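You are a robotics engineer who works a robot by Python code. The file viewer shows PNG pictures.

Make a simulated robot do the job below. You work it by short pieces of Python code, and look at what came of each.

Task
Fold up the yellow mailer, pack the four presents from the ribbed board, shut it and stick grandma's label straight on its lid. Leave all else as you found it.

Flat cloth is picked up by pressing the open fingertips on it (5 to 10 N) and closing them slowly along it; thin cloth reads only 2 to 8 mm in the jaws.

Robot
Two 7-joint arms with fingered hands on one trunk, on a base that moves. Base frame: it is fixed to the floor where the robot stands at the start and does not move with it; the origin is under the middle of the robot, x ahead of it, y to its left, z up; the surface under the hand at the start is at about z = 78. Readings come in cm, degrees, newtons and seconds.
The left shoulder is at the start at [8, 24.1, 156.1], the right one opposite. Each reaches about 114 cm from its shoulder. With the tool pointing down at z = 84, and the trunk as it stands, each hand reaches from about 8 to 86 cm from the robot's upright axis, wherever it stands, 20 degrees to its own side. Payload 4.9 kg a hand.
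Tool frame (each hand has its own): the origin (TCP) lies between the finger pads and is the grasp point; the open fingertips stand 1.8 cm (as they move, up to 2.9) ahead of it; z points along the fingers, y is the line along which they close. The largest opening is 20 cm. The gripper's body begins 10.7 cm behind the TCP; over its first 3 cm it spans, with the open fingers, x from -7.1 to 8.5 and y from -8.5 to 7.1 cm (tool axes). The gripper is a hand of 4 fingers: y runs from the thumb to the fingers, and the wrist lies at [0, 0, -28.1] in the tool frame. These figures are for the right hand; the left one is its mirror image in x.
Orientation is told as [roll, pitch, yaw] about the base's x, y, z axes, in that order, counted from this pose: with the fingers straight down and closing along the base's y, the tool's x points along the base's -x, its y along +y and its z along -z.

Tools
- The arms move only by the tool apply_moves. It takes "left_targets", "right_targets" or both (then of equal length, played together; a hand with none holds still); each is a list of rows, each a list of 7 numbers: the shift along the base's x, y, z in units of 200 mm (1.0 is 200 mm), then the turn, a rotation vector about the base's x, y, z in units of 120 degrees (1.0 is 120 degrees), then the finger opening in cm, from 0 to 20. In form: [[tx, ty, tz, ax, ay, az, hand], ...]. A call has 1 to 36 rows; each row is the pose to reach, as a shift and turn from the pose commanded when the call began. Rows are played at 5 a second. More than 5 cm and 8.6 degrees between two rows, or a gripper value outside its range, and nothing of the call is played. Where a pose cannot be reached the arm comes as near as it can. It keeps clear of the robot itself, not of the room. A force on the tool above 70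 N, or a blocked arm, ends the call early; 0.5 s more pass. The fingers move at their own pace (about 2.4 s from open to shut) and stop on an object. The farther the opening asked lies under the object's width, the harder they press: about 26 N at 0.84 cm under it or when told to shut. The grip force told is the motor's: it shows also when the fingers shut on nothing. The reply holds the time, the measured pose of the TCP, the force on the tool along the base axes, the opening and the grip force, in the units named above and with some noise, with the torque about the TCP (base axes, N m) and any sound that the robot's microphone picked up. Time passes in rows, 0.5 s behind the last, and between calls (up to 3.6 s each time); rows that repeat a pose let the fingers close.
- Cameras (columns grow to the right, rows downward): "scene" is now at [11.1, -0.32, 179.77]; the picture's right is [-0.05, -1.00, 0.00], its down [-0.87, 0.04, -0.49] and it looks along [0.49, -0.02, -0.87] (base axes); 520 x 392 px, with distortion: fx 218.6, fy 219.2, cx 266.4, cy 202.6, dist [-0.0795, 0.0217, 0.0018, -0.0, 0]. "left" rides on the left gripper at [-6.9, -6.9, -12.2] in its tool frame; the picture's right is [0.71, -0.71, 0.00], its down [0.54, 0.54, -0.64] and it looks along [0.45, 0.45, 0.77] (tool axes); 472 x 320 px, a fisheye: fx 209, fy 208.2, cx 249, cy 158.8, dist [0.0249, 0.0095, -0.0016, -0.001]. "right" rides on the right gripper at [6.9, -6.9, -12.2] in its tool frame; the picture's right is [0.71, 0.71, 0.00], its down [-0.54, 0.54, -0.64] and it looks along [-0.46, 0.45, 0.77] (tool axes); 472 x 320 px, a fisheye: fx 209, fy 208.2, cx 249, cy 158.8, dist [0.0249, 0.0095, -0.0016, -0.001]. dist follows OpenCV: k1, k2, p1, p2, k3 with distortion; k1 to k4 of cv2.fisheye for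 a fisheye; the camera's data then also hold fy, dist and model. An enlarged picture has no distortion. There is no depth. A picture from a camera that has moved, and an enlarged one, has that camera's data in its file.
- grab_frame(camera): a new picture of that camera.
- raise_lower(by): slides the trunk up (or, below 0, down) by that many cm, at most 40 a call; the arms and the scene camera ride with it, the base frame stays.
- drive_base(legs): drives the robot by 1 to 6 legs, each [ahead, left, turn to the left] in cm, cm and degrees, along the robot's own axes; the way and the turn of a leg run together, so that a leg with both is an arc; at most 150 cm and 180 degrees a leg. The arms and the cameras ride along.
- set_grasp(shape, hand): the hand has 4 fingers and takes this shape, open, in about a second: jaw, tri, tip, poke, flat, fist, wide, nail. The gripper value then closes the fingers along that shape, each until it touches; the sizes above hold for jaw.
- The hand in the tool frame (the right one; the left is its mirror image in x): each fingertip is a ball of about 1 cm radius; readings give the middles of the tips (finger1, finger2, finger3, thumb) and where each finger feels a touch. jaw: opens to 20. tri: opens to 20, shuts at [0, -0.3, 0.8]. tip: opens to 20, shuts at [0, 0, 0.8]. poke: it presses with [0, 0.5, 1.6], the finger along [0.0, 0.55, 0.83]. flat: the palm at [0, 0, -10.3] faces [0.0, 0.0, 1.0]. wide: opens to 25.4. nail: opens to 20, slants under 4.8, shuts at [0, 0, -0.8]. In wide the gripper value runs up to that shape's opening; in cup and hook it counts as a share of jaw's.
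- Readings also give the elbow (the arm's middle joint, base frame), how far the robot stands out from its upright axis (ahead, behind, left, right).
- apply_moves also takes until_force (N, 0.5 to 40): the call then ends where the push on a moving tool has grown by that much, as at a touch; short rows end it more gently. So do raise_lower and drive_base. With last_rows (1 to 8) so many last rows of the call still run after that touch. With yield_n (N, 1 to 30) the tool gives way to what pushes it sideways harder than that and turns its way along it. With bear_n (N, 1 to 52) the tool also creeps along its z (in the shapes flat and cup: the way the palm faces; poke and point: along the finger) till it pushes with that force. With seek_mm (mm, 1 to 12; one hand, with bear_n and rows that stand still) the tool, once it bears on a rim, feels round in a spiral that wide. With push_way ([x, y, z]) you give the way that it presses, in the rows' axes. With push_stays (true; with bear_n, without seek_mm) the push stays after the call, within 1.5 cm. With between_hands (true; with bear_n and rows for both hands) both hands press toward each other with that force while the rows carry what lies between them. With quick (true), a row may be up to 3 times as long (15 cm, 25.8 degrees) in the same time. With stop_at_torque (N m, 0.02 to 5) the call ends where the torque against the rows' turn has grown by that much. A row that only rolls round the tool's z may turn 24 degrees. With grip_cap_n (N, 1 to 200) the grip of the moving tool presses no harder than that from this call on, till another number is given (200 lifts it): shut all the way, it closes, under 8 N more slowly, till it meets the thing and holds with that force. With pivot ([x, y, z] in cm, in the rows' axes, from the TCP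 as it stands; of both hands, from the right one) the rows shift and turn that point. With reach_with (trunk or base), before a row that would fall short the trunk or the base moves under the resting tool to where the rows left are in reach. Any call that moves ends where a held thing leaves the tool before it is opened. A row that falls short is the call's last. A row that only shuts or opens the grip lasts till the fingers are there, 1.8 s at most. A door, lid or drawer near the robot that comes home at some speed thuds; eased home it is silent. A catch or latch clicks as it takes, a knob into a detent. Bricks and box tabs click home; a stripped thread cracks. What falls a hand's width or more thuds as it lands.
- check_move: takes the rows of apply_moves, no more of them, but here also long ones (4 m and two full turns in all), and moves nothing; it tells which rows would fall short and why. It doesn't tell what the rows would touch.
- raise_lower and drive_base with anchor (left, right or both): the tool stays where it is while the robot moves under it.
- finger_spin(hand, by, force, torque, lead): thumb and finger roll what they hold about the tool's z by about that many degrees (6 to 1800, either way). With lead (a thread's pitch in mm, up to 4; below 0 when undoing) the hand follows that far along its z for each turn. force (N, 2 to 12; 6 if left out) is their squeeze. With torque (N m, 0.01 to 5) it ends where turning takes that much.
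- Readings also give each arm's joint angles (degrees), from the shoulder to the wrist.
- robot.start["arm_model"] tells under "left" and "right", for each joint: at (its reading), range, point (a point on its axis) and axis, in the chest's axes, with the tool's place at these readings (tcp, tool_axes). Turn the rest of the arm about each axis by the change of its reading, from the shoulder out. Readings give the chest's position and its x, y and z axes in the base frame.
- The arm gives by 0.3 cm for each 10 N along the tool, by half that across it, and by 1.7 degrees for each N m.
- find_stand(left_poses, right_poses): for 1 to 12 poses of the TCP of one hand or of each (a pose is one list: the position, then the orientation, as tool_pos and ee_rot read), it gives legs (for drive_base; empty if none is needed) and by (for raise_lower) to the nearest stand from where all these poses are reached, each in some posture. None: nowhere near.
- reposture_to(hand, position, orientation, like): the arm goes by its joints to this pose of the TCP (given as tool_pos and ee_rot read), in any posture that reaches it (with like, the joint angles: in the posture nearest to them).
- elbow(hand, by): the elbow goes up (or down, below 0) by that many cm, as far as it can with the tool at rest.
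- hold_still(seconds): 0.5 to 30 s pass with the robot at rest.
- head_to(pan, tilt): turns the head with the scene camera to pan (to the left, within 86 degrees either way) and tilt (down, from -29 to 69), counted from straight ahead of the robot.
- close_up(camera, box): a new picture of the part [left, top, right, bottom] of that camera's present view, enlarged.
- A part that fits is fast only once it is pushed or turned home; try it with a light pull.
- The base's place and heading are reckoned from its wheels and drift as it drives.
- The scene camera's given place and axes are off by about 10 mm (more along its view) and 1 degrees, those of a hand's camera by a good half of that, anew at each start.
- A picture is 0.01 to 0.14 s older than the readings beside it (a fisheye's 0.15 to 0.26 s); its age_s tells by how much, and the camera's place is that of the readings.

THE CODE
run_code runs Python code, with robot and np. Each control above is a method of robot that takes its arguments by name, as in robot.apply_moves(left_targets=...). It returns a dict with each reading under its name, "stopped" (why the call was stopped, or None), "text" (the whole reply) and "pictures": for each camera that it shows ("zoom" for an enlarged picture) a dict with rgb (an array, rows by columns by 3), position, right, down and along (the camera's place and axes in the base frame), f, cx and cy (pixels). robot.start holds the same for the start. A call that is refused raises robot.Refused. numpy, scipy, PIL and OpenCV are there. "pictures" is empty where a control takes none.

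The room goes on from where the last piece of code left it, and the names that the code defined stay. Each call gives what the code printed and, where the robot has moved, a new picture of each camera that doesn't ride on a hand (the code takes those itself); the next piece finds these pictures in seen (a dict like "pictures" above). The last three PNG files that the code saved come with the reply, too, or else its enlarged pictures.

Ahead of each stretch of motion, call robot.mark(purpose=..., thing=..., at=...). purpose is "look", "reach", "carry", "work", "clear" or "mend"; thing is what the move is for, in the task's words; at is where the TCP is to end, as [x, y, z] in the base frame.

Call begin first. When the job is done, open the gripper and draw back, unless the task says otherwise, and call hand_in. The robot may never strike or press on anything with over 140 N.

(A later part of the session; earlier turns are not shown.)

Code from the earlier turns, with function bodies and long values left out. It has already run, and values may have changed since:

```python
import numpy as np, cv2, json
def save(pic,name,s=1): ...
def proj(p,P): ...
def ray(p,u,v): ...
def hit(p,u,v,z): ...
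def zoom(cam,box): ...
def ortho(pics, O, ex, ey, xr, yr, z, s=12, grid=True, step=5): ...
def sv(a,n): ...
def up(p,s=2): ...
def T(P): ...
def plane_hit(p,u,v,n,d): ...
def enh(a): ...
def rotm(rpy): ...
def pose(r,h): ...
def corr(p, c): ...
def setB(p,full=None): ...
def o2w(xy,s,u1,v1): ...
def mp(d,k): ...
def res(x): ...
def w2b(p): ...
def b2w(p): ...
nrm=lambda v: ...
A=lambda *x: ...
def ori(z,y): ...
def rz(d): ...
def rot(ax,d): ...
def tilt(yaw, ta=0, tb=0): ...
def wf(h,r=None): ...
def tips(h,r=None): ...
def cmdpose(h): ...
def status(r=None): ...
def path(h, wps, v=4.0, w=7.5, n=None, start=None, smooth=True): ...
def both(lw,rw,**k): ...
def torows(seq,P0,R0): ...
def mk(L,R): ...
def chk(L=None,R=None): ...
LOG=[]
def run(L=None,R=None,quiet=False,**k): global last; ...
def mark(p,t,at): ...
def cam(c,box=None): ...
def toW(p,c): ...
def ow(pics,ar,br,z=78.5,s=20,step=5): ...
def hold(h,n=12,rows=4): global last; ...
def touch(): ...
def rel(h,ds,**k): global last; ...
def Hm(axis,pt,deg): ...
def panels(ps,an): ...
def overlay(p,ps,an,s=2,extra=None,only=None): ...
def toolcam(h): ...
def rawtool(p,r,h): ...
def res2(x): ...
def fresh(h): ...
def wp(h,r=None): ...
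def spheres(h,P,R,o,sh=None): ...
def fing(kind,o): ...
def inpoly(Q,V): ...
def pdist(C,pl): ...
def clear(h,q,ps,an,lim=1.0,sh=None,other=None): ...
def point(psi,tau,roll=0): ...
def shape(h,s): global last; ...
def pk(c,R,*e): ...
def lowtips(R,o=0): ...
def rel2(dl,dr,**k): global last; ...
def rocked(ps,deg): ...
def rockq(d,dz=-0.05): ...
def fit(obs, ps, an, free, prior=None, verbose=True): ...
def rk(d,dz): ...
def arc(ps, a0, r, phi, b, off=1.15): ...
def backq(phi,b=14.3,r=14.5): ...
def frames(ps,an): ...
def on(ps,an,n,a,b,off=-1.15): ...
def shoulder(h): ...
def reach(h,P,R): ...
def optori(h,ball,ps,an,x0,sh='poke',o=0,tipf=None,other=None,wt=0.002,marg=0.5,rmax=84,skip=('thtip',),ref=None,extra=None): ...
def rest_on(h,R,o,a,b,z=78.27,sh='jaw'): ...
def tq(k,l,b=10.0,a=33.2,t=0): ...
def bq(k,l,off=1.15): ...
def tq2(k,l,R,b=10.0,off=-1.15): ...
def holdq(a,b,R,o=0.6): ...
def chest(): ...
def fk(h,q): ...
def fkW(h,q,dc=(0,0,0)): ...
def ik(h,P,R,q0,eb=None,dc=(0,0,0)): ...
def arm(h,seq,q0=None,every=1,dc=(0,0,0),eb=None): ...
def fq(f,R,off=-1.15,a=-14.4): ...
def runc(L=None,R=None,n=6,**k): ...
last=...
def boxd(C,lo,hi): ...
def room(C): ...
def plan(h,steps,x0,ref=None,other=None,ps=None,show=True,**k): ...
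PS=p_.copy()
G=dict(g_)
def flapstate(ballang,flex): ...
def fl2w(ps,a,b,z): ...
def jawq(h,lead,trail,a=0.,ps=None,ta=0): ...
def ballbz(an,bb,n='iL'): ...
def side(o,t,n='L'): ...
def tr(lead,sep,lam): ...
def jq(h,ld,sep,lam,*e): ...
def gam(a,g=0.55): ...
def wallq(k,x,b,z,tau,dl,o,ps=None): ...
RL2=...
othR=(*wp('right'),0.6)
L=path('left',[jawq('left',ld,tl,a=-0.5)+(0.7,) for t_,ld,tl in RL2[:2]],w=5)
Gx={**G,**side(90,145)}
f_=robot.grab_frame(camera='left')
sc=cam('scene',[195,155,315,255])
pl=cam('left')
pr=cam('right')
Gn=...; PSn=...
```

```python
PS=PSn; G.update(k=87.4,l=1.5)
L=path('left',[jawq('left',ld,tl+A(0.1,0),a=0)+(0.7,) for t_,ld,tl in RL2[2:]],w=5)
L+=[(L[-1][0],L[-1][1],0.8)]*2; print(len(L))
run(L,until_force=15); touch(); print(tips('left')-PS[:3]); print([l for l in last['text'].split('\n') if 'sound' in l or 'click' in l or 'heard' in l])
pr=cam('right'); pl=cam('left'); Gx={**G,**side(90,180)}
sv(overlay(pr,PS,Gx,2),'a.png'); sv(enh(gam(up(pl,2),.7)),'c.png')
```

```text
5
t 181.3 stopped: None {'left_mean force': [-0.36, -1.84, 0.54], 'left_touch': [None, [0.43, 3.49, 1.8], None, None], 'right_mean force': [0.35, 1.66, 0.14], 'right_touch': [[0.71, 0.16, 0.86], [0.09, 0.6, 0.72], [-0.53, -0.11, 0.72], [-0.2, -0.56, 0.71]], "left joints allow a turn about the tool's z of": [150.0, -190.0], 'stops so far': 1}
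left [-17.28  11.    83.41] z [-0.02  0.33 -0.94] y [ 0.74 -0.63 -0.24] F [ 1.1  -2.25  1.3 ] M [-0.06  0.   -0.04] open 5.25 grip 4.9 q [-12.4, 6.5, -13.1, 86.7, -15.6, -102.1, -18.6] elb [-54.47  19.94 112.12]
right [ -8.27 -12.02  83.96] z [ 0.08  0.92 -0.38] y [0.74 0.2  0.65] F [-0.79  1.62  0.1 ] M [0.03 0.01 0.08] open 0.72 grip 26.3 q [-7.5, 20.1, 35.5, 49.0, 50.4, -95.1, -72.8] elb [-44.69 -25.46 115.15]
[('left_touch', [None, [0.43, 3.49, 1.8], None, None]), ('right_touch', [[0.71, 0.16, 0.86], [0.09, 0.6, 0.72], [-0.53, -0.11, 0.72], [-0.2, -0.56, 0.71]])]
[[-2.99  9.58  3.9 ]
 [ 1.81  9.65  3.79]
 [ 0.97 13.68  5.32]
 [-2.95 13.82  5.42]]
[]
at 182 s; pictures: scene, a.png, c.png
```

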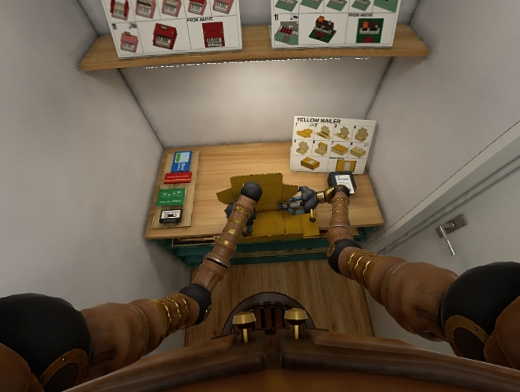

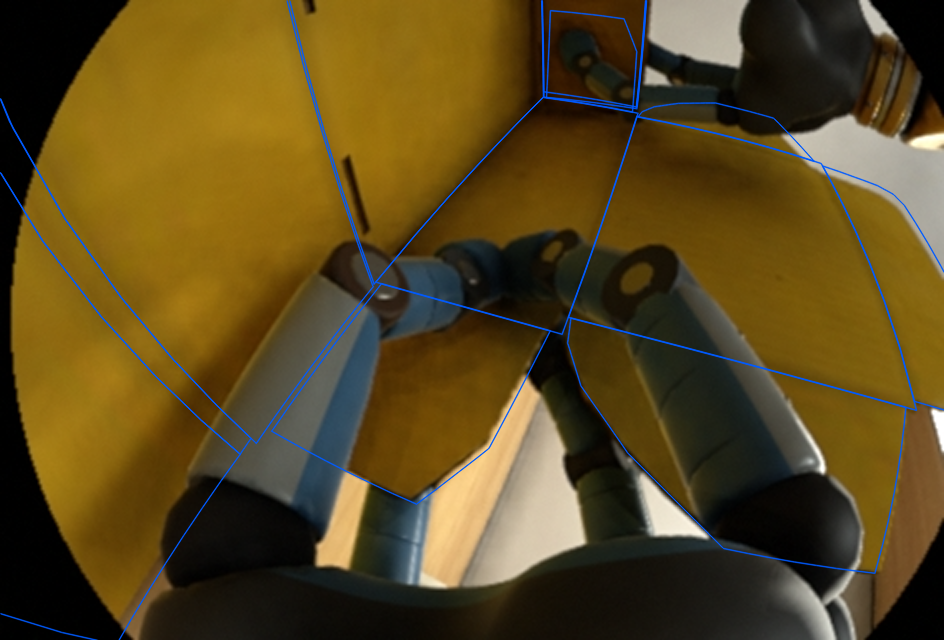

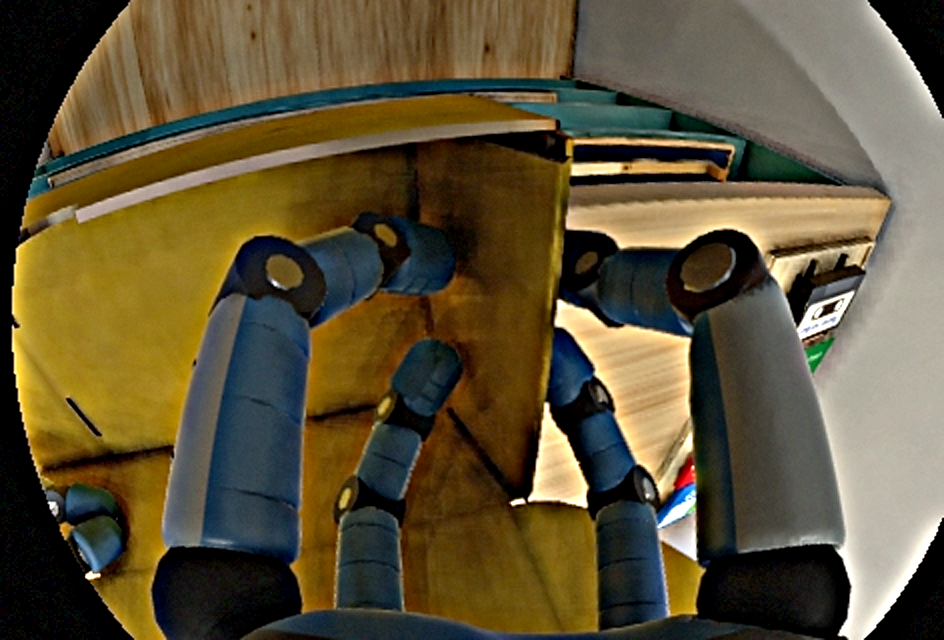

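```python
print(last['text'][:900])
zr=cam('right',[245,0,345,75]); pl=cam('left'); zl=cam('left',[170,55,300,185])
sv(overlay({**zr,'rgb':gam(zr['rgb'],.6)},PS,{**G,**side(90,180)},2,only=['floor']),'a.png'); sv(overlay({**pl,'rgb':gam(pl['rgb'],.7)},PS,{**G,**side(90,165)},2),'b.png'); sv(enh(gam(up(zl,2),.6)),'c.png')
```

```text
clock: 181.3
left_tool_pos: [59.26, 17.05, 83.41]
left_ee_rot: [-14.1, 13.2, -159.9]
left_ft_force: [0.0, -2.5, 1.3]
left_mean force: [-0.36, -1.84, 0.54]
left_moment: [-0.05, 0.03, -0.04]
left_opening: 5.25
left_grasp_force: 4.9
left_shape: jaw
left_fingertips: [[-3.42, 0.02, 0.58], [-0.16, 3.54, 0.61], [2.45, 0.01, 0.51], [-0.07, -2.99, 0.54]]
left_touch: [-, [0.43, 3.49, 1.8], -, -]
left_joint angles: [-12.4, 6.5, -13.1, 86.7, -15.6, -102.1, -18.6]
left_elbow: [29.78, 41.42, 112.12]
right_tool_pos: [57.25, -7.59, 83.96]
right_ee_rot: [59.8, 41.6, -51.9]
right_ft_force: [0.0, 1.8, 0.1]
right_mean force: [0.35, 1.66, 0.14]
right_moment: [0.03, 0.0, 0.08]
right_opening: 0.72
right_grasp_force: 26.3
right_shape: jaw
right_fingertips: [[1.08, -0.04, 0.63], [-0.07, 1.06, 0.68], [-1.05, 0.05, 0.7], [-0.03, -1.07, 0.73]]
right_touch: [[0.71, 0.16, 0.86], [0.09, 0.6, 0.72], [-0.53, -0.11, 0.72
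at 184 s; pictures: a.png, b.png, c.png
```

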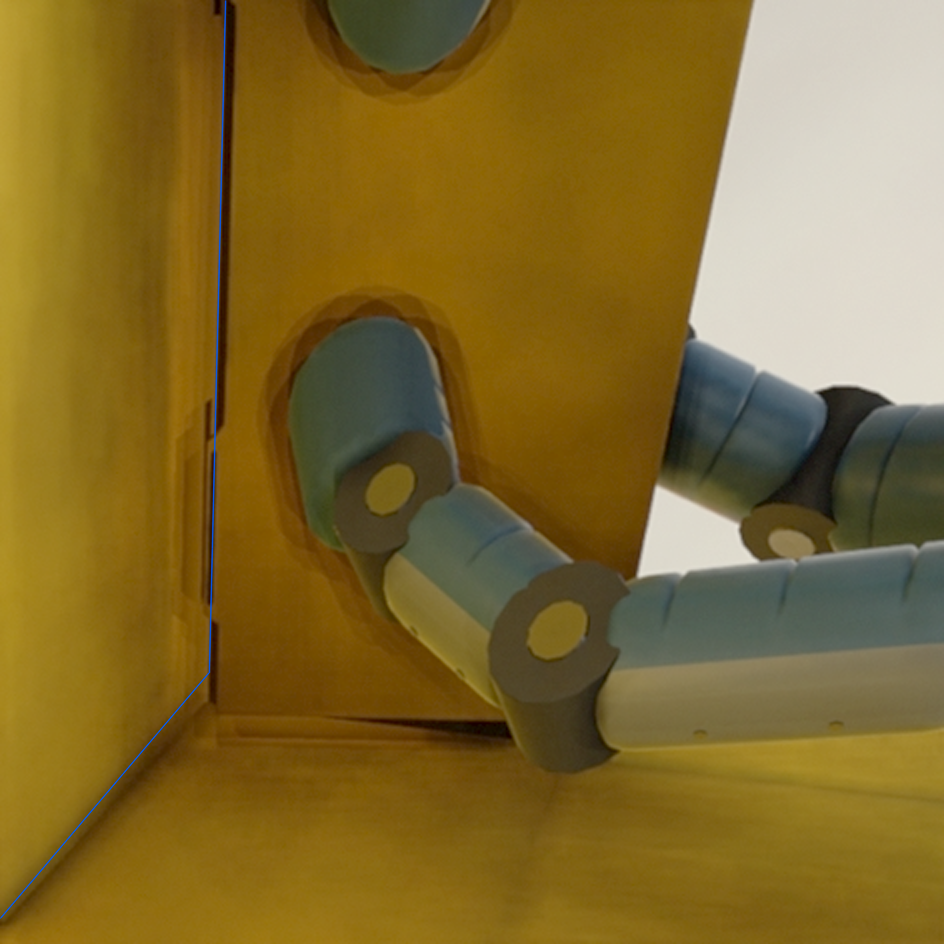

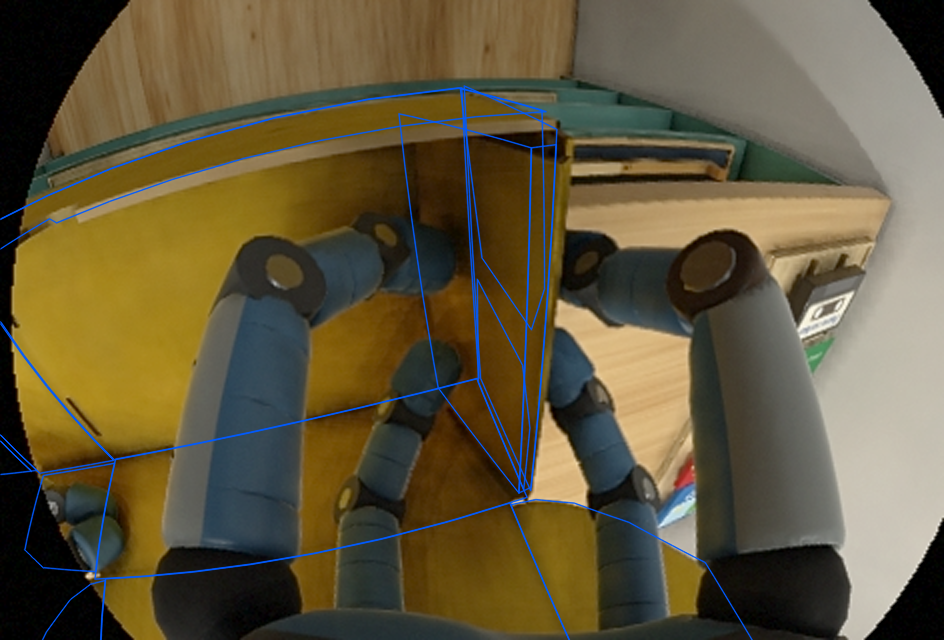

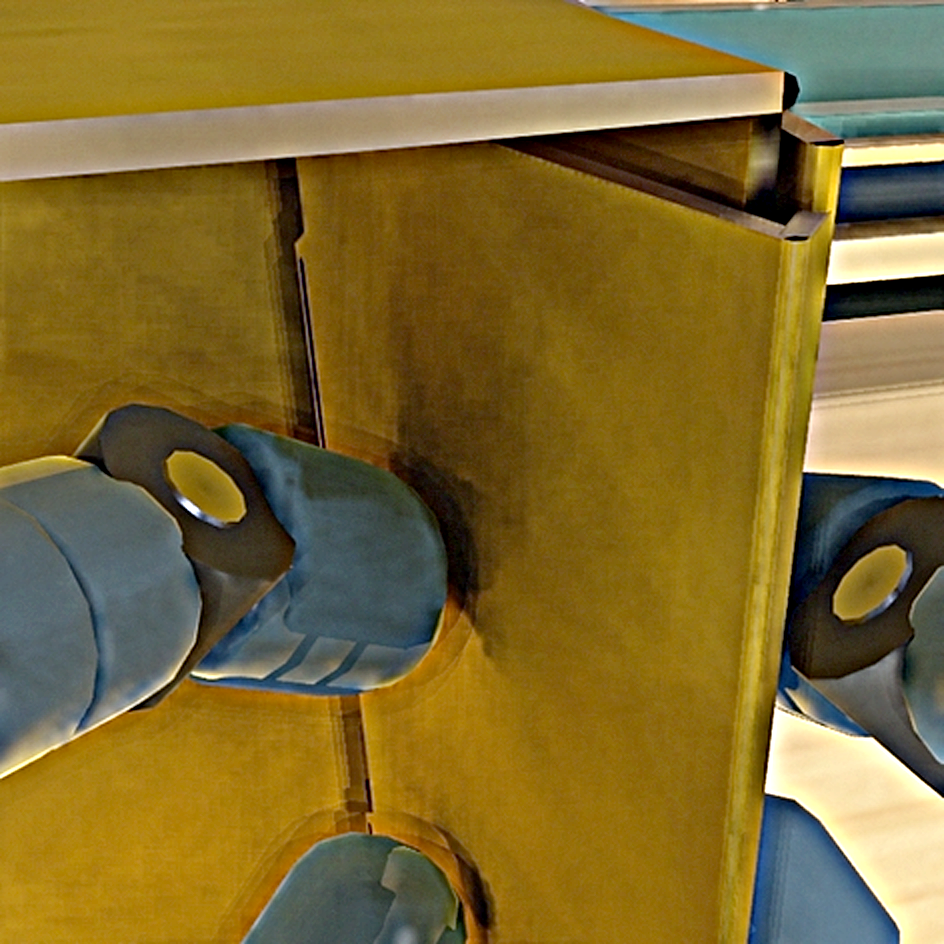

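```python
print([ (i,l.get('left_grasp_force')) for i,l in enumerate(LOG) if l.get('left_grasp_force',0)>2])
P_,R_=cmdpose('left')
run([(P_+A(0,0.05,-0.1),R_,0),(P_+A(0,0.1,-0.2),R_,0)],grip_cap_n=22); touch(); print(tips('left')-PS[:3]); print([l for l in last['text'].split('\n') if 'sound' in l or 'click' in l or 'heard' in l])
zr=cam('right',[245,0,345,75]); pl=cam('left'); zl=cam('left',[170,55,300,185])
sv(overlay({**zr,'rgb':gam(zr['rgb'],.6)},PS,{**G,**side(90,180)},2,only=['floor']),'a.png'); sv(overlay({**pl,'rgb':gam(pl['rgb'],.7)},PS,{**G,**side(90,180)},2),'b.png'); sv(enh(gam(up(zl,2),.6)),'c.png')
```

```text
[(52, 13.0), (58, 4.9)]
t 186.8 stopped: None {'left_touch': [None, [0.49, 3.24, 1.74], None, None], 'right_touch': [[0.59, 0.25, 0.84], [0.08, 0.61, 0.77], [-0.55, -0.11, 0.65], [-0.23, -0.55, 0.61]], "left joints allow a turn about the tool's z of": [150.0, -190.0], 'stops so far': 1}
left [-17.17  11.12  83.22] z [-0.02  0.33 -0.94] y [ 0.74 -0.63 -0.24] F [ 1.28 -2.38  0.2 ] M [-0.06 -0.08 -0.01] open 5.25 grip 5.1 q [-12.3, 6.5, -13.0, 86.5, -15.7, -101.8, -18.7] elb [-54.47  19.94 112.12]
right [ -8.28 -12.03  83.95] z [ 0.08  0.92 -0.38] y [0.74 0.2  0.65] F [-0.93  1.44 -0.8 ] M [-0.04  0.02  0.03] open 0.72 grip 25.9 q [-7.5, 20.1, 35.5, 49.0, 50.4, -95.1, -72.8] elb [-44.69 -25.46 115.15]
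[('left_touch', [None, [0.49, 3.24, 1.74], None, None]), ('right_touch', [[0.59, 0.25, 0.84], [0.08, 0.61, 0.77], [-0.55, -0.11, 0.65], [-0.23, -0.55, 0.61]])]
[[-2.91  9.6   3.69]
 [ 1.85  9.74  3.59]
 [ 1.05 13.7   5.12]
 [-2.87 13.84  5.22]]
[]
at 187 s; pictures: scene, a.png, b.png, c.png
```

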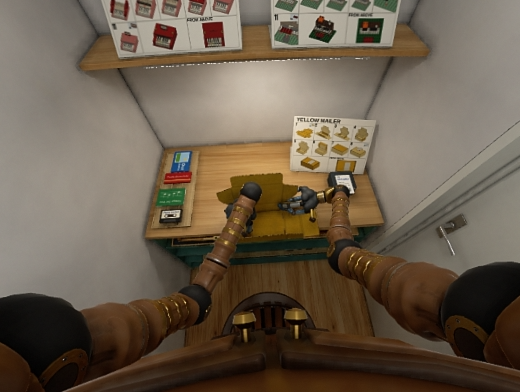

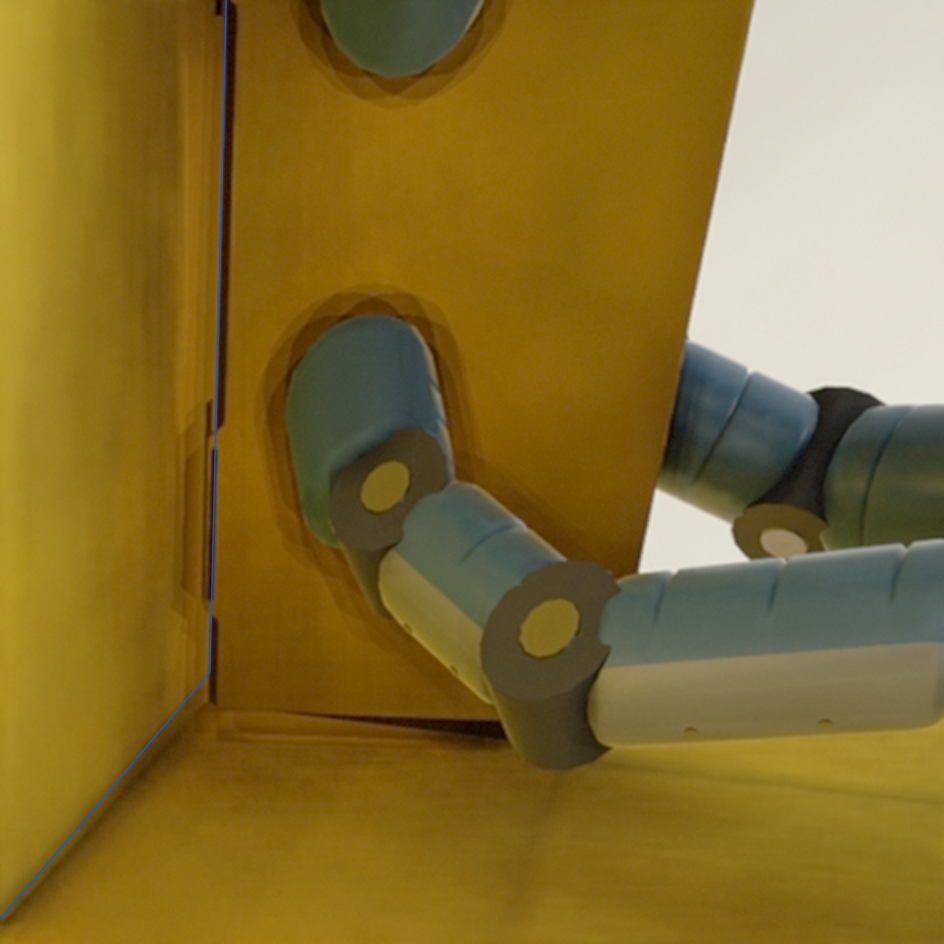

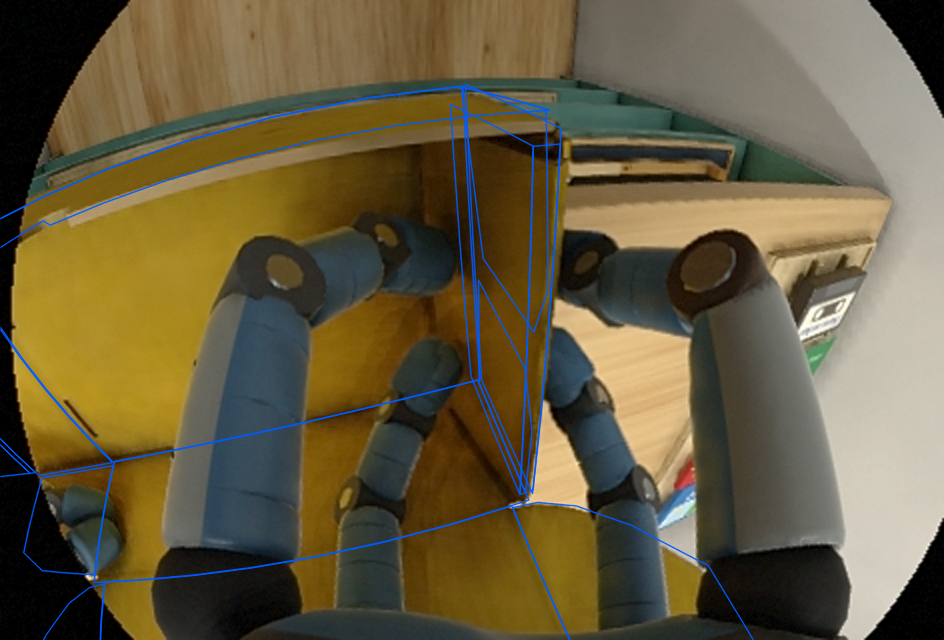

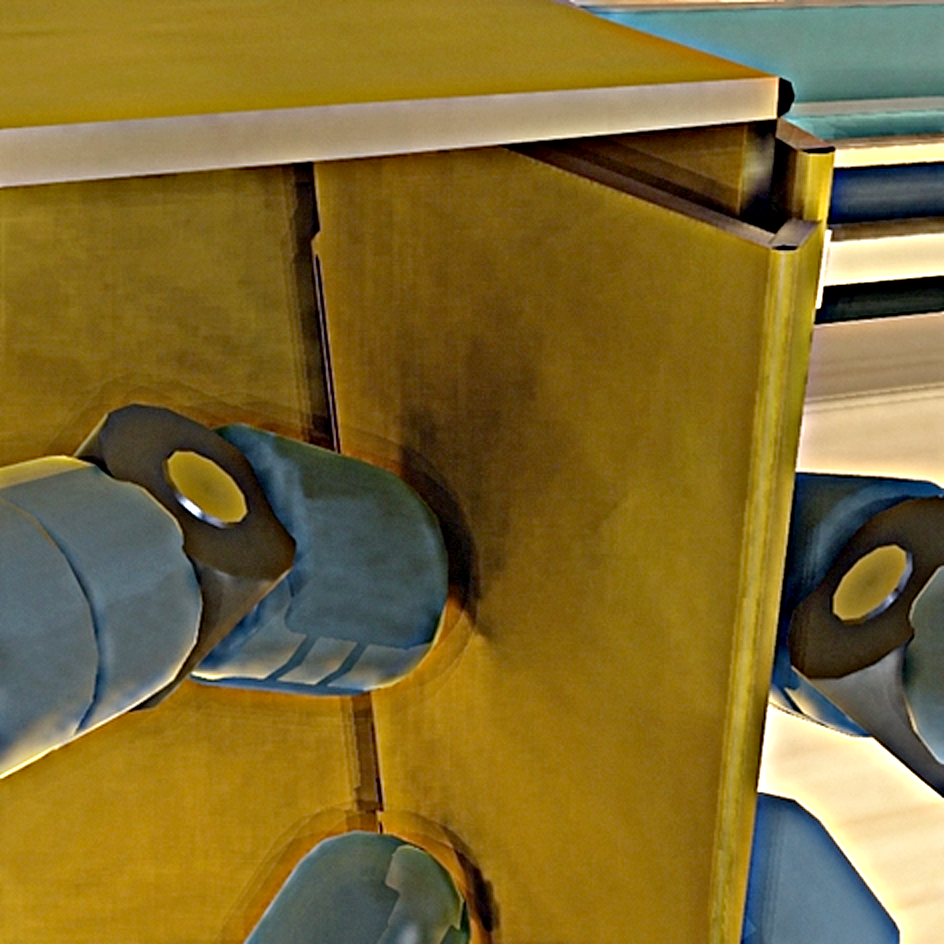

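```python
P_,R_=cmdpose('left')
run([(P_,R_,5.9),(P_+A(0,0.05,0),R_,0)],grip_cap_n=200); touch(); print(tips('left')-PS[:3]); print([l for l in last['text'].split('\n') if 'sound' in l or 'click' in l or 'heard' in l])
zr=cam('right',[245,0,345,75]); pl=cam('left'); zl=cam('left',[170,55,300,185])
sv(overlay({**zr,'rgb':gam(zr['rgb'],.6)},PS,{**G,**side(90,180)},2,only=['floor']),'a.png'); sv(overlay({**pl,'rgb':gam(pl['rgb'],.7)},PS,{**G,**side(90,180)},2),'b.png'); sv(enh(gam(up(zl,2),.6)),'c.png')
```

```text
t 191.7 stopped: None {'left_touch': [[-1.7, -0.06, 1.36], [0.27, 1.8, 1.2], [0.73, 0.07, 0.19], [-0.26, -1.06, 0.22]], 'right_touch': [[0.64, 0.11, 1.0], [0.06, 0.65, 0.67], [-0.61, -0.2, 0.81], [-0.2, -0.51, 0.74]], "left joints allow a turn about the tool's z of": [150.0, -190.0], 'stops so far': 1}
left [-17.25  11.24  83.1 ] z [-0.03  0.33 -0.95] y [ 0.74 -0.63 -0.24] F [-0.63  4.03  0.9 ] M [-0.25 -0.01 -0.04] open 3.17 grip 26.2 q [-12.2, 6.4, -12.9, 86.5, -15.6, -101.8, -18.8] elb [-54.28  19.98 112.01]
right [ -8.08 -12.32  83.99] z [ 0.08  0.92 -0.38] y [0.74 0.2  0.65] F [ 0.24 -2.78  0.4 ] M [ 0.07 -0.    0.13] open 0.69 grip 26.1 q [-7.4, 20.1, 35.6, 49.0, 50.3, -95.2, -72.9] elb [-44.39 -25.31 115.27]
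[('left_touch', [[-1.7, -0.06, 1.36], [0.27, 1.8, 1.2], [0.73, 0.07, 0.19], [-0.26, -1.06, 0.22]]), ('right_touch', [[0.64, 0.11, 1.0], [0.06, 0.65, 0.67], [-0.61, -0.2, 0.81], [-0.2, -0.51, 0.74]])]
[[-1.74 10.38  4.16]
 [ 0.82 10.41  4.12]
 [ 0.02 13.22  4.84]
 [-1.58 13.08  4.82]]
[]
at 192 s; pictures: scene, a.png, b.png, c.png
```

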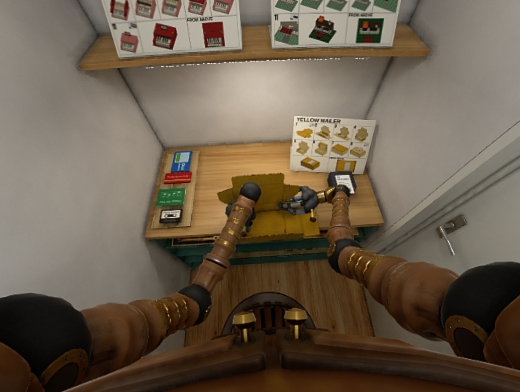

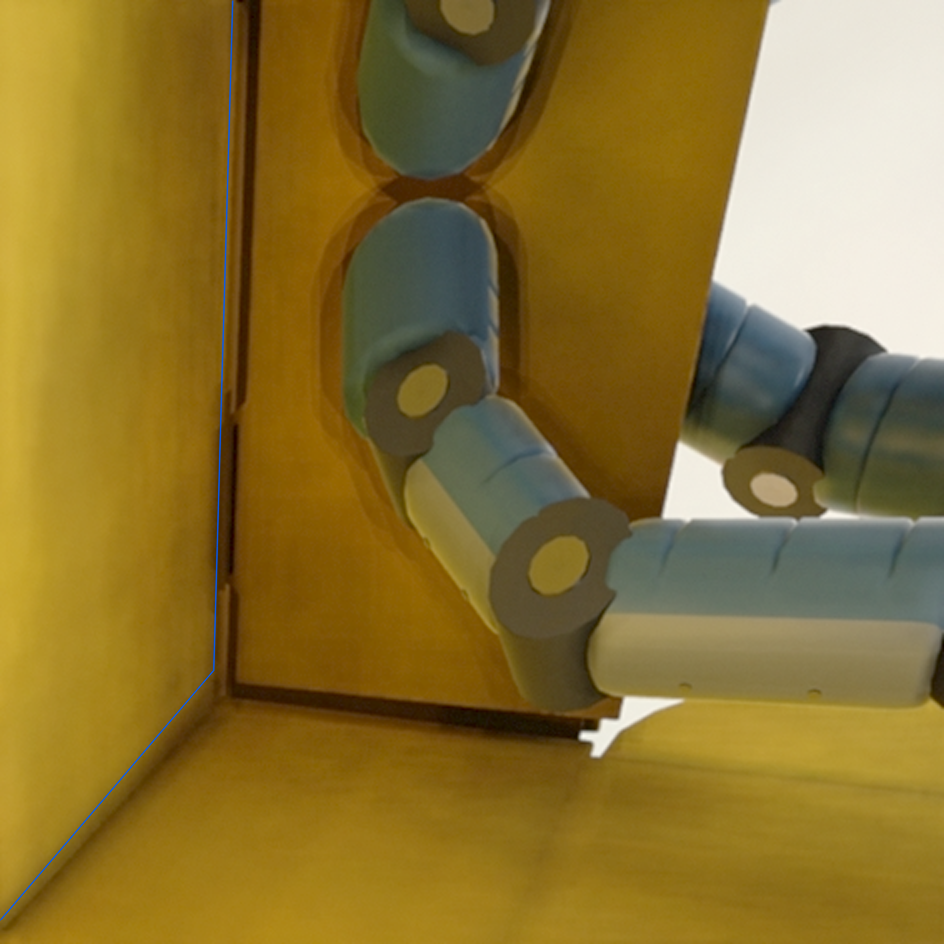

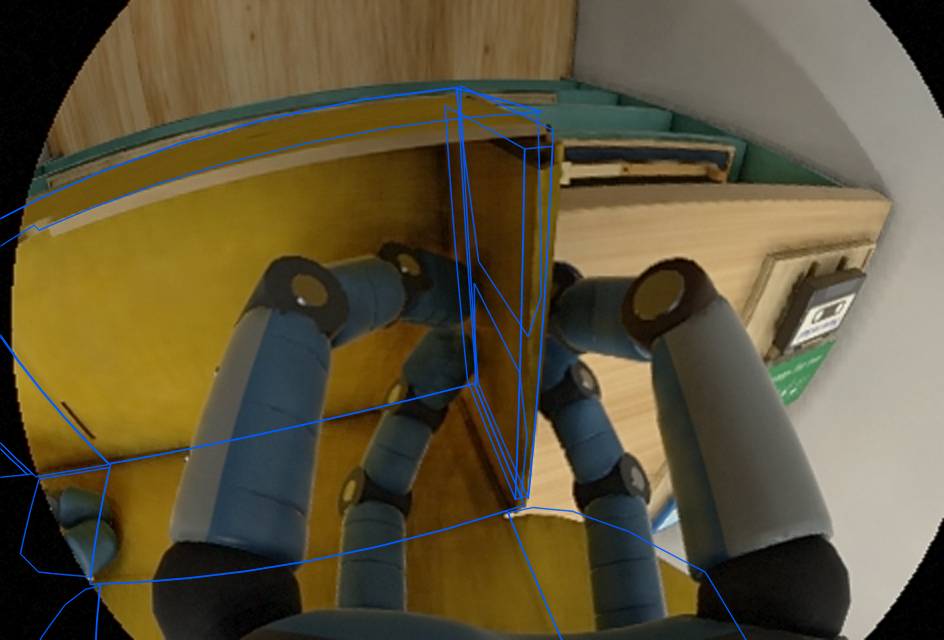

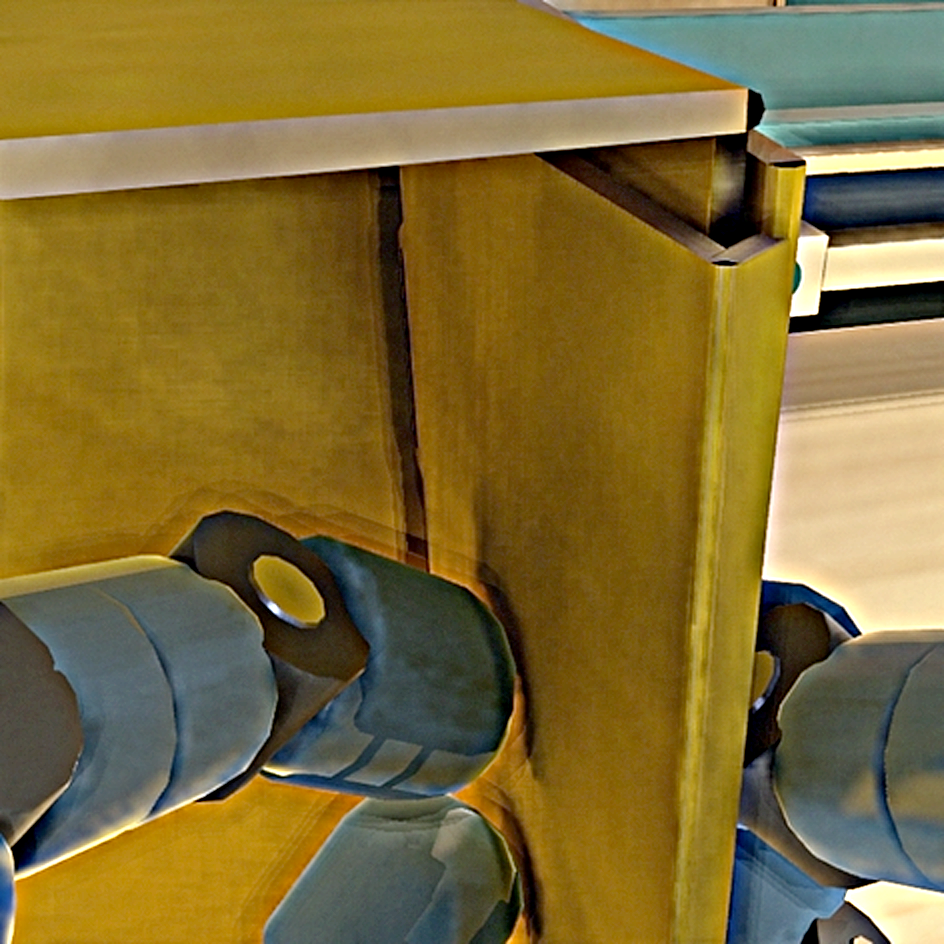

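```python
def jt(trail,lam,o,a=0.3,ta=4,h='left'):
    sep=(1+o/2)*2**.5; ld=np.array(trail,float)-sep*A(np.cos(np.radians(lam)),-np.sin(np.radians(lam))); return jawq(h,ld,trail,a=a,ta=ta)
Wp=[jt((13.65,5.3),-19,3.6,0,0),jt((13.6,7.9),-28,3.6),jt((13.25,9.1),-38,3.6),jt((12.4,9.7),-46,3.6),jt((11.9,8.8),-47,3.6)]
othR=(*wp('right'),0.6); q_=last['left_joint angles']
for q in Wp:
    q_,el,er=ik('left',q[0],q[1],q_,eb=20)
    print(np.round(q[0],1),clear('left',q,PS,{**G,'oL':90,'rL':35,'iL':120},lim=1.0,other=othR),np.round(q_).astype(int))
L=path('left',[w+(1.5,) for w in Wp[:4]],w=6); print(len(L)); print(chk(L+[Wp[4]])['text'])
```

```text
[-17.2  10.7  83.7] {'efL:thm': 0.7, 'efL:thd': 0.2, 'efL:thtip': -0.0, 'ekL:f3m': 0.9, 'ekL:f3d': 0.3, 'ekL:f3tip': 0.2, 'oL:f3m': 0.7, 'oL:f3d': 0.3, 'oL:f3tip': 0.2, 'oL:thm': 0.7, 'oL:thd': 0.3, 'oL:thtip': 0.1, 'rL:f3m': 0.7, 'rL:f3d': 0.6, 'rL:thm': 0.7, 'rL:thd': 0.6, 'iL:f1d': -0.3, 'iL:f1tip': -1.0, 'iL:f2d': -0.3, 'iL:f2tip': -1.0, 'iL:f3m': 1.0, 'iL:thm': 1.0} [  -9    7  -17   86  -15 -102  -18]
[-17.   10.6  86. ] {'efL:thd': 0.7, 'efL:thtip': 0.3, 'ekL:f3d': 0.9, 'ekL:f3tip': 0.5, 'oL:f3d': 0.4, 'oL:f3tip': 0.1, 'oL:thd': 0.3, 'oL:thtip': 0.1, 'rL:f3d': 0.4, 'rL:f3tip': 0.1, 'rL:thd': 0.3, 'rL:thtip': 0.1, 'iL:f1d': 0.3, 'iL:f1tip': -0.4, 'iL:f2d': 0.5, 'iL:f2tip': -0.3, 'iL:f3d': 0.5, 'iL:f3tip': 0.5, 'iL:thd': 0.5, 'iL:thtip': 0.6} [  -3    9  -30   86  -21 -106  -13]
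[-16.9  10.3  86.8] {'oL:f3tip': 0.5, 'oL:thd': 0.9, 'oL:thtip': 0.3, 'rL:f3d': 0.8, 'rL:f3tip': 0.4, 'rL:thd': 0.6, 'rL:thtip': 0.3, 'iL:f1d': 0.5, 'iL:f1tip': -0.2, 'iL:f2d': 0.8, 'iL:f2tip': -0.0, 'iL:f3d': 0.8, 'iL:f3tip': 0.4, 'iL:thd': 0.6, 'iL:thtip': 0.3} [   1   14  -44   79  -22 -112   -6]
[-16.9   9.6  87.1] {'oL:f3tip': 0.9, 'oL:thtip': 0.6, 'rL:f3tip': 0.4, 'rL:thd': 0.8, 'rL:thtip': 0.2, 'iL:f1tip': 0.3, 'iL:f2tip': 0.5, 'iL:f3tip': 0.4, 'iL:thd': 0.8, 'iL:thtip': 0.2} [   3   22  -58   71  -14 -117    3]
[-16.9   9.1  86.2] {'efL:thtip': 0.8, 'ekL:f3tip': 0.8, 'oL:f3d': 0.9, 'oL:f3tip': 0.1, 'oL:thd': 0.6, 'oL:thtip': -0.2, 'rL:f3d': 0.2, 'rL:f3tip': -0.5, 'rL:thd': -0.1, 'rL:thtip': -0.8, 'iL:f1tip': 0.3, 'iL:f2tip': 0.5, 'iL:f3d': 0.2, 'iL:f3tip': -0.5, 'iL:thd': -0.1, 'iL:thtip': -0.8} [   3   25  -63   67   -8 -117    7]
7
every row is in reach
left fingertips at the last pose, as now bent (base frame): [[57.6, 14.7, 85.1], [59.3, 13.8, 85.2], [59.7, 15.8, 86.9], [58.3, 16.6, 86.8]]
at 192 s; pictures: scene
```

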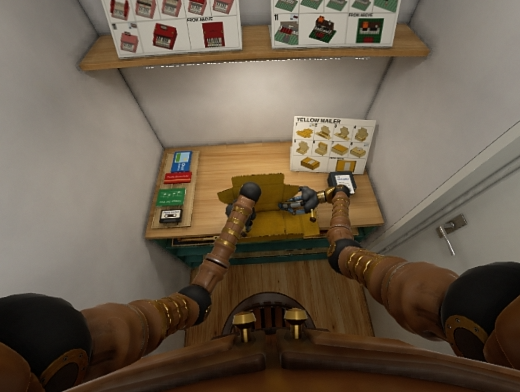

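```python
Wp=[jt((13.65,5.3),-19,3.6,0,0),jt((13.6,7.9),-27,3.6,.5,4),jt((13.25,9.3),-36,3.6,.8,6),jt((12.45,9.95),-43,3.6,1.0,8),jt((11.9,9.05),-43,3.6,1.0,8)]
q_=last['left_joint angles']
for q in Wp[2:]:
    q_,el,er=ik('left',q[0],q[1],q_,eb=20)
    print({k:v for k,v in clear('left',q,PS,{**G,'oL':90,'rL':35,'iL':120},lim=1.5,other=othR).items() if k[:2] not in ('ef','ek','oL','iL')},np.round(q_).astype(int))
mark('work','press mailer left wall tabs home',Wp[4][0])
L=[Wp[0]]+path('left',[w+(1.5,) for w in Wp[1:4]],w=6,start=Wp[0])
run(L); touch()
def ftips(h): return (tips(h)-PS[:3])@rz(PS[3])
print(ftips('left'))
zr=cam('right',[245,0,345,75]); pl=cam('left'); Gx={**G,'oL':90,'rL':35,'iL':115}
sv(overlay({**zr,'rgb':gam(zr['rgb'],.6)},PS,Gx,2,only=['floor','iL','rL']),'a.png'); sv(overlay({**pl,'rgb':gam(pl['rgb'],.7)},PS,Gx,2),'b.png')
```

```text
{'rL:f1tip': 1.4, 'rL:f2tip': 1.3, 'rL:f3d': 1.1, 'rL:f3tip': 0.5, 'rL:thd': 0.8, 'rL:thtip': 0.4} [   0   12  -41   81  -24 -110   -8]
{'rL:f3d': 1.5, 'rL:f3tip': 0.7, 'rL:thd': 0.9, 'rL:thtip': 0.3} [   2   17  -52   76  -22 -114   -1]
{'rL:f3d': 0.6, 'rL:f3tip': -0.2, 'rL:thd': 0.0, 'rL:thtip': -0.7} [   3   19  -54   73  -19 -113    1]
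t 193.6 stopped: None {'left_touch': [[-2.01, 0.2, 1.27], [0.0, 1.84, 1.1], [1.16, 0.01, -0.05], [-0.52, -3.51, -2.09]], 'right_touch': [[0.64, 0.2, 1.18], [0.04, 0.59, 0.61], [-0.7, -0.15, 0.58], [-0.31, -0.6, 0.69]], "left joints allow a turn about the tool's z of": [170.0, -180.0], 'stops so far': 1}
left [-16.54  10.1   87.43] z [ 0.1   0.68 -0.73] y [ 0.76 -0.52 -0.39] F [-7.05 16.25  1.3 ] M [-0.75  0.1  -0.45] open 3.77 grip 0.1 q [-19.2, 11.5, -20.4, 78.1, -34.6, -109.8, -9.7] elb [-51.76  17.18 113.23]
right [ -8.01 -12.64  84.42] z [ 0.08  0.93 -0.37] y [0.74 0.19 0.65] F [  5.11 -14.09  10.4 ] M [0.21 0.08 0.18] open 0.73 grip 26.0 q [-6.6, 20.7, 35.6, 48.5, 50.2, -95.9, -73.0] elb [-44.34 -25.76 115.52]
[('left_touch', [[-2.01, 0.2, 1.27], [0.0, 1.84, 1.1], [1.16, 0.01, -0.05], [-0.52, -3.51, -2.09]]), ('right_touch', [[0.64, 0.2, 1.18], [0.04, 0.59, 0.61], [-0.7, -0.15, 0.58], [-0.31, -0.6, 0.69]])]
[[-0.38  9.5   7.43]
 [ 2.01  9.47  8.03]
 [ 1.51 12.27  9.86]
 [-0.82 12.52  9.55]]
at 194 s; pictures: scene, a.png, b.png
```

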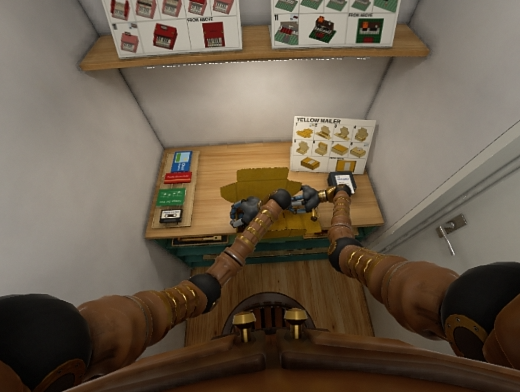

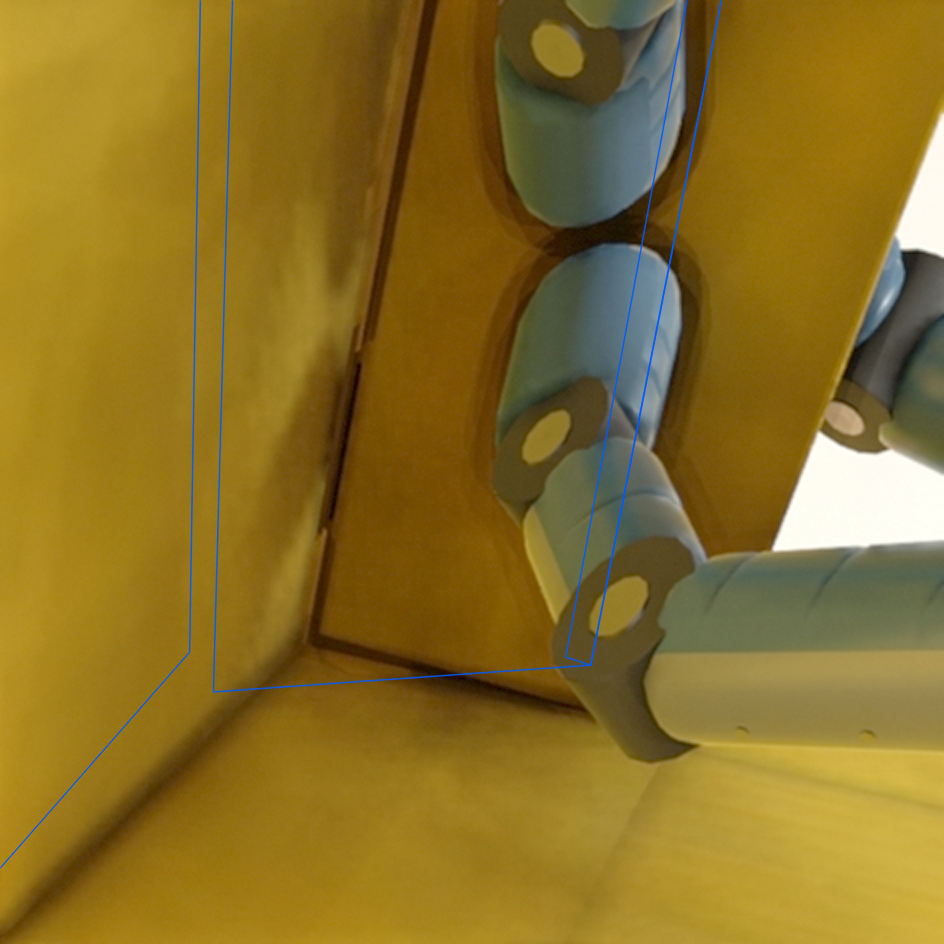

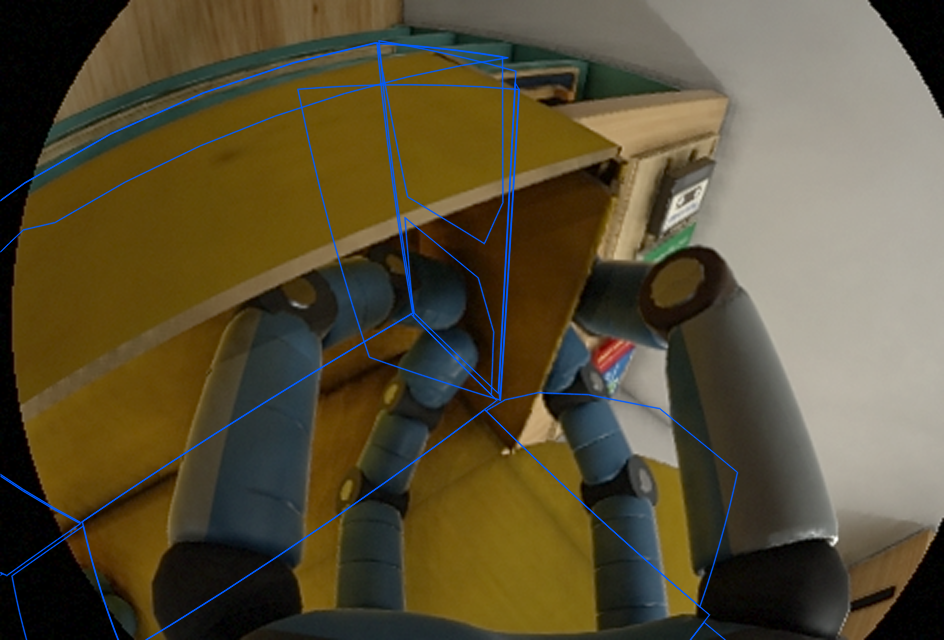

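```python
mark('mend','mailer left wall',Wp[0][0])
w0=jt((13.75,5.6),-19,3.6,0,0)
L=path('left',[(Wp[2][0],Wp[2][1],3.6,1.5),(Wp[1][0],Wp[1][1],3.6,1.5),(w0[0],w0[1],3.6,1.5)],w=6)
L[-1]=(L[-1][0],L[-1][1],6.0)
run(L); touch(); print(ftips('left'))
zr=cam('right',[245,0,345,75]); pl=cam('left'); Gx={**G,'oL':90,'rL':35,'iL':125}
sv(overlay({**zr,'rgb':gam(zr['rgb'],.6)},PS,Gx,2,only=['floor','iL','rL']),'a.png'); sv(overlay({**pl,'rgb':gam(pl['rgb'],.7)},PS,Gx,2),'b.png')
sc=cam('scene',[195,155,315,255]); sv(overlay(sc,PS,Gx,2),'c.png')
```

```text
t 195.9 stopped: None {'left_touch': [None, [0.51, 3.71, 1.72], None, None], 'right_touch': [[0.62, 0.09, 0.91], [0.16, 0.5, 0.63], [-0.59, -0.15, 0.68], [-0.2, -0.66, 0.73]], "left joints allow a turn about the tool's z of": [150.0, -190.0], 'stops so far': 1}
left [-17.05  10.81  83.99] z [-0.02  0.34 -0.94] y [ 0.74 -0.63 -0.24] F [ 0.26 -1.21 -0.8 ] M [-0.03 -0.03 -0.03] open 6.73 grip 4.6 q [-12.9, 6.9, -13.2, 87.0, -16.1, -102.9, -18.0] elb [-54.21  19.73 111.99]
right [ -8.09 -12.06  83.9 ] z [ 0.08  0.92 -0.38] y [0.74 0.21 0.65] F [-0.62  0.36 -0.2 ] M [-0.1   0.05  0.07] open 0.72 grip 26.2 q [-7.6, 20.0, 35.5, 49.3, 50.3, -95.1, -72.6] elb [-44.67 -25.4  115.17]
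[('left_touch', [None, [0.51, 3.71, 1.72], None, None]), ('right_touch', [[0.62, 0.09, 0.91], [0.16, 0.5, 0.63], [-0.59, -0.15, 0.68], [-0.2, -0.66, 0.73]])]
[[-3.1   8.71  4.02]
 [ 2.78  8.99  4.27]
 [ 2.6  14.02  6.12]
 [-2.77 14.43  6.12]]
at 197 s; pictures: scene, a.png, b.png, c.png
```

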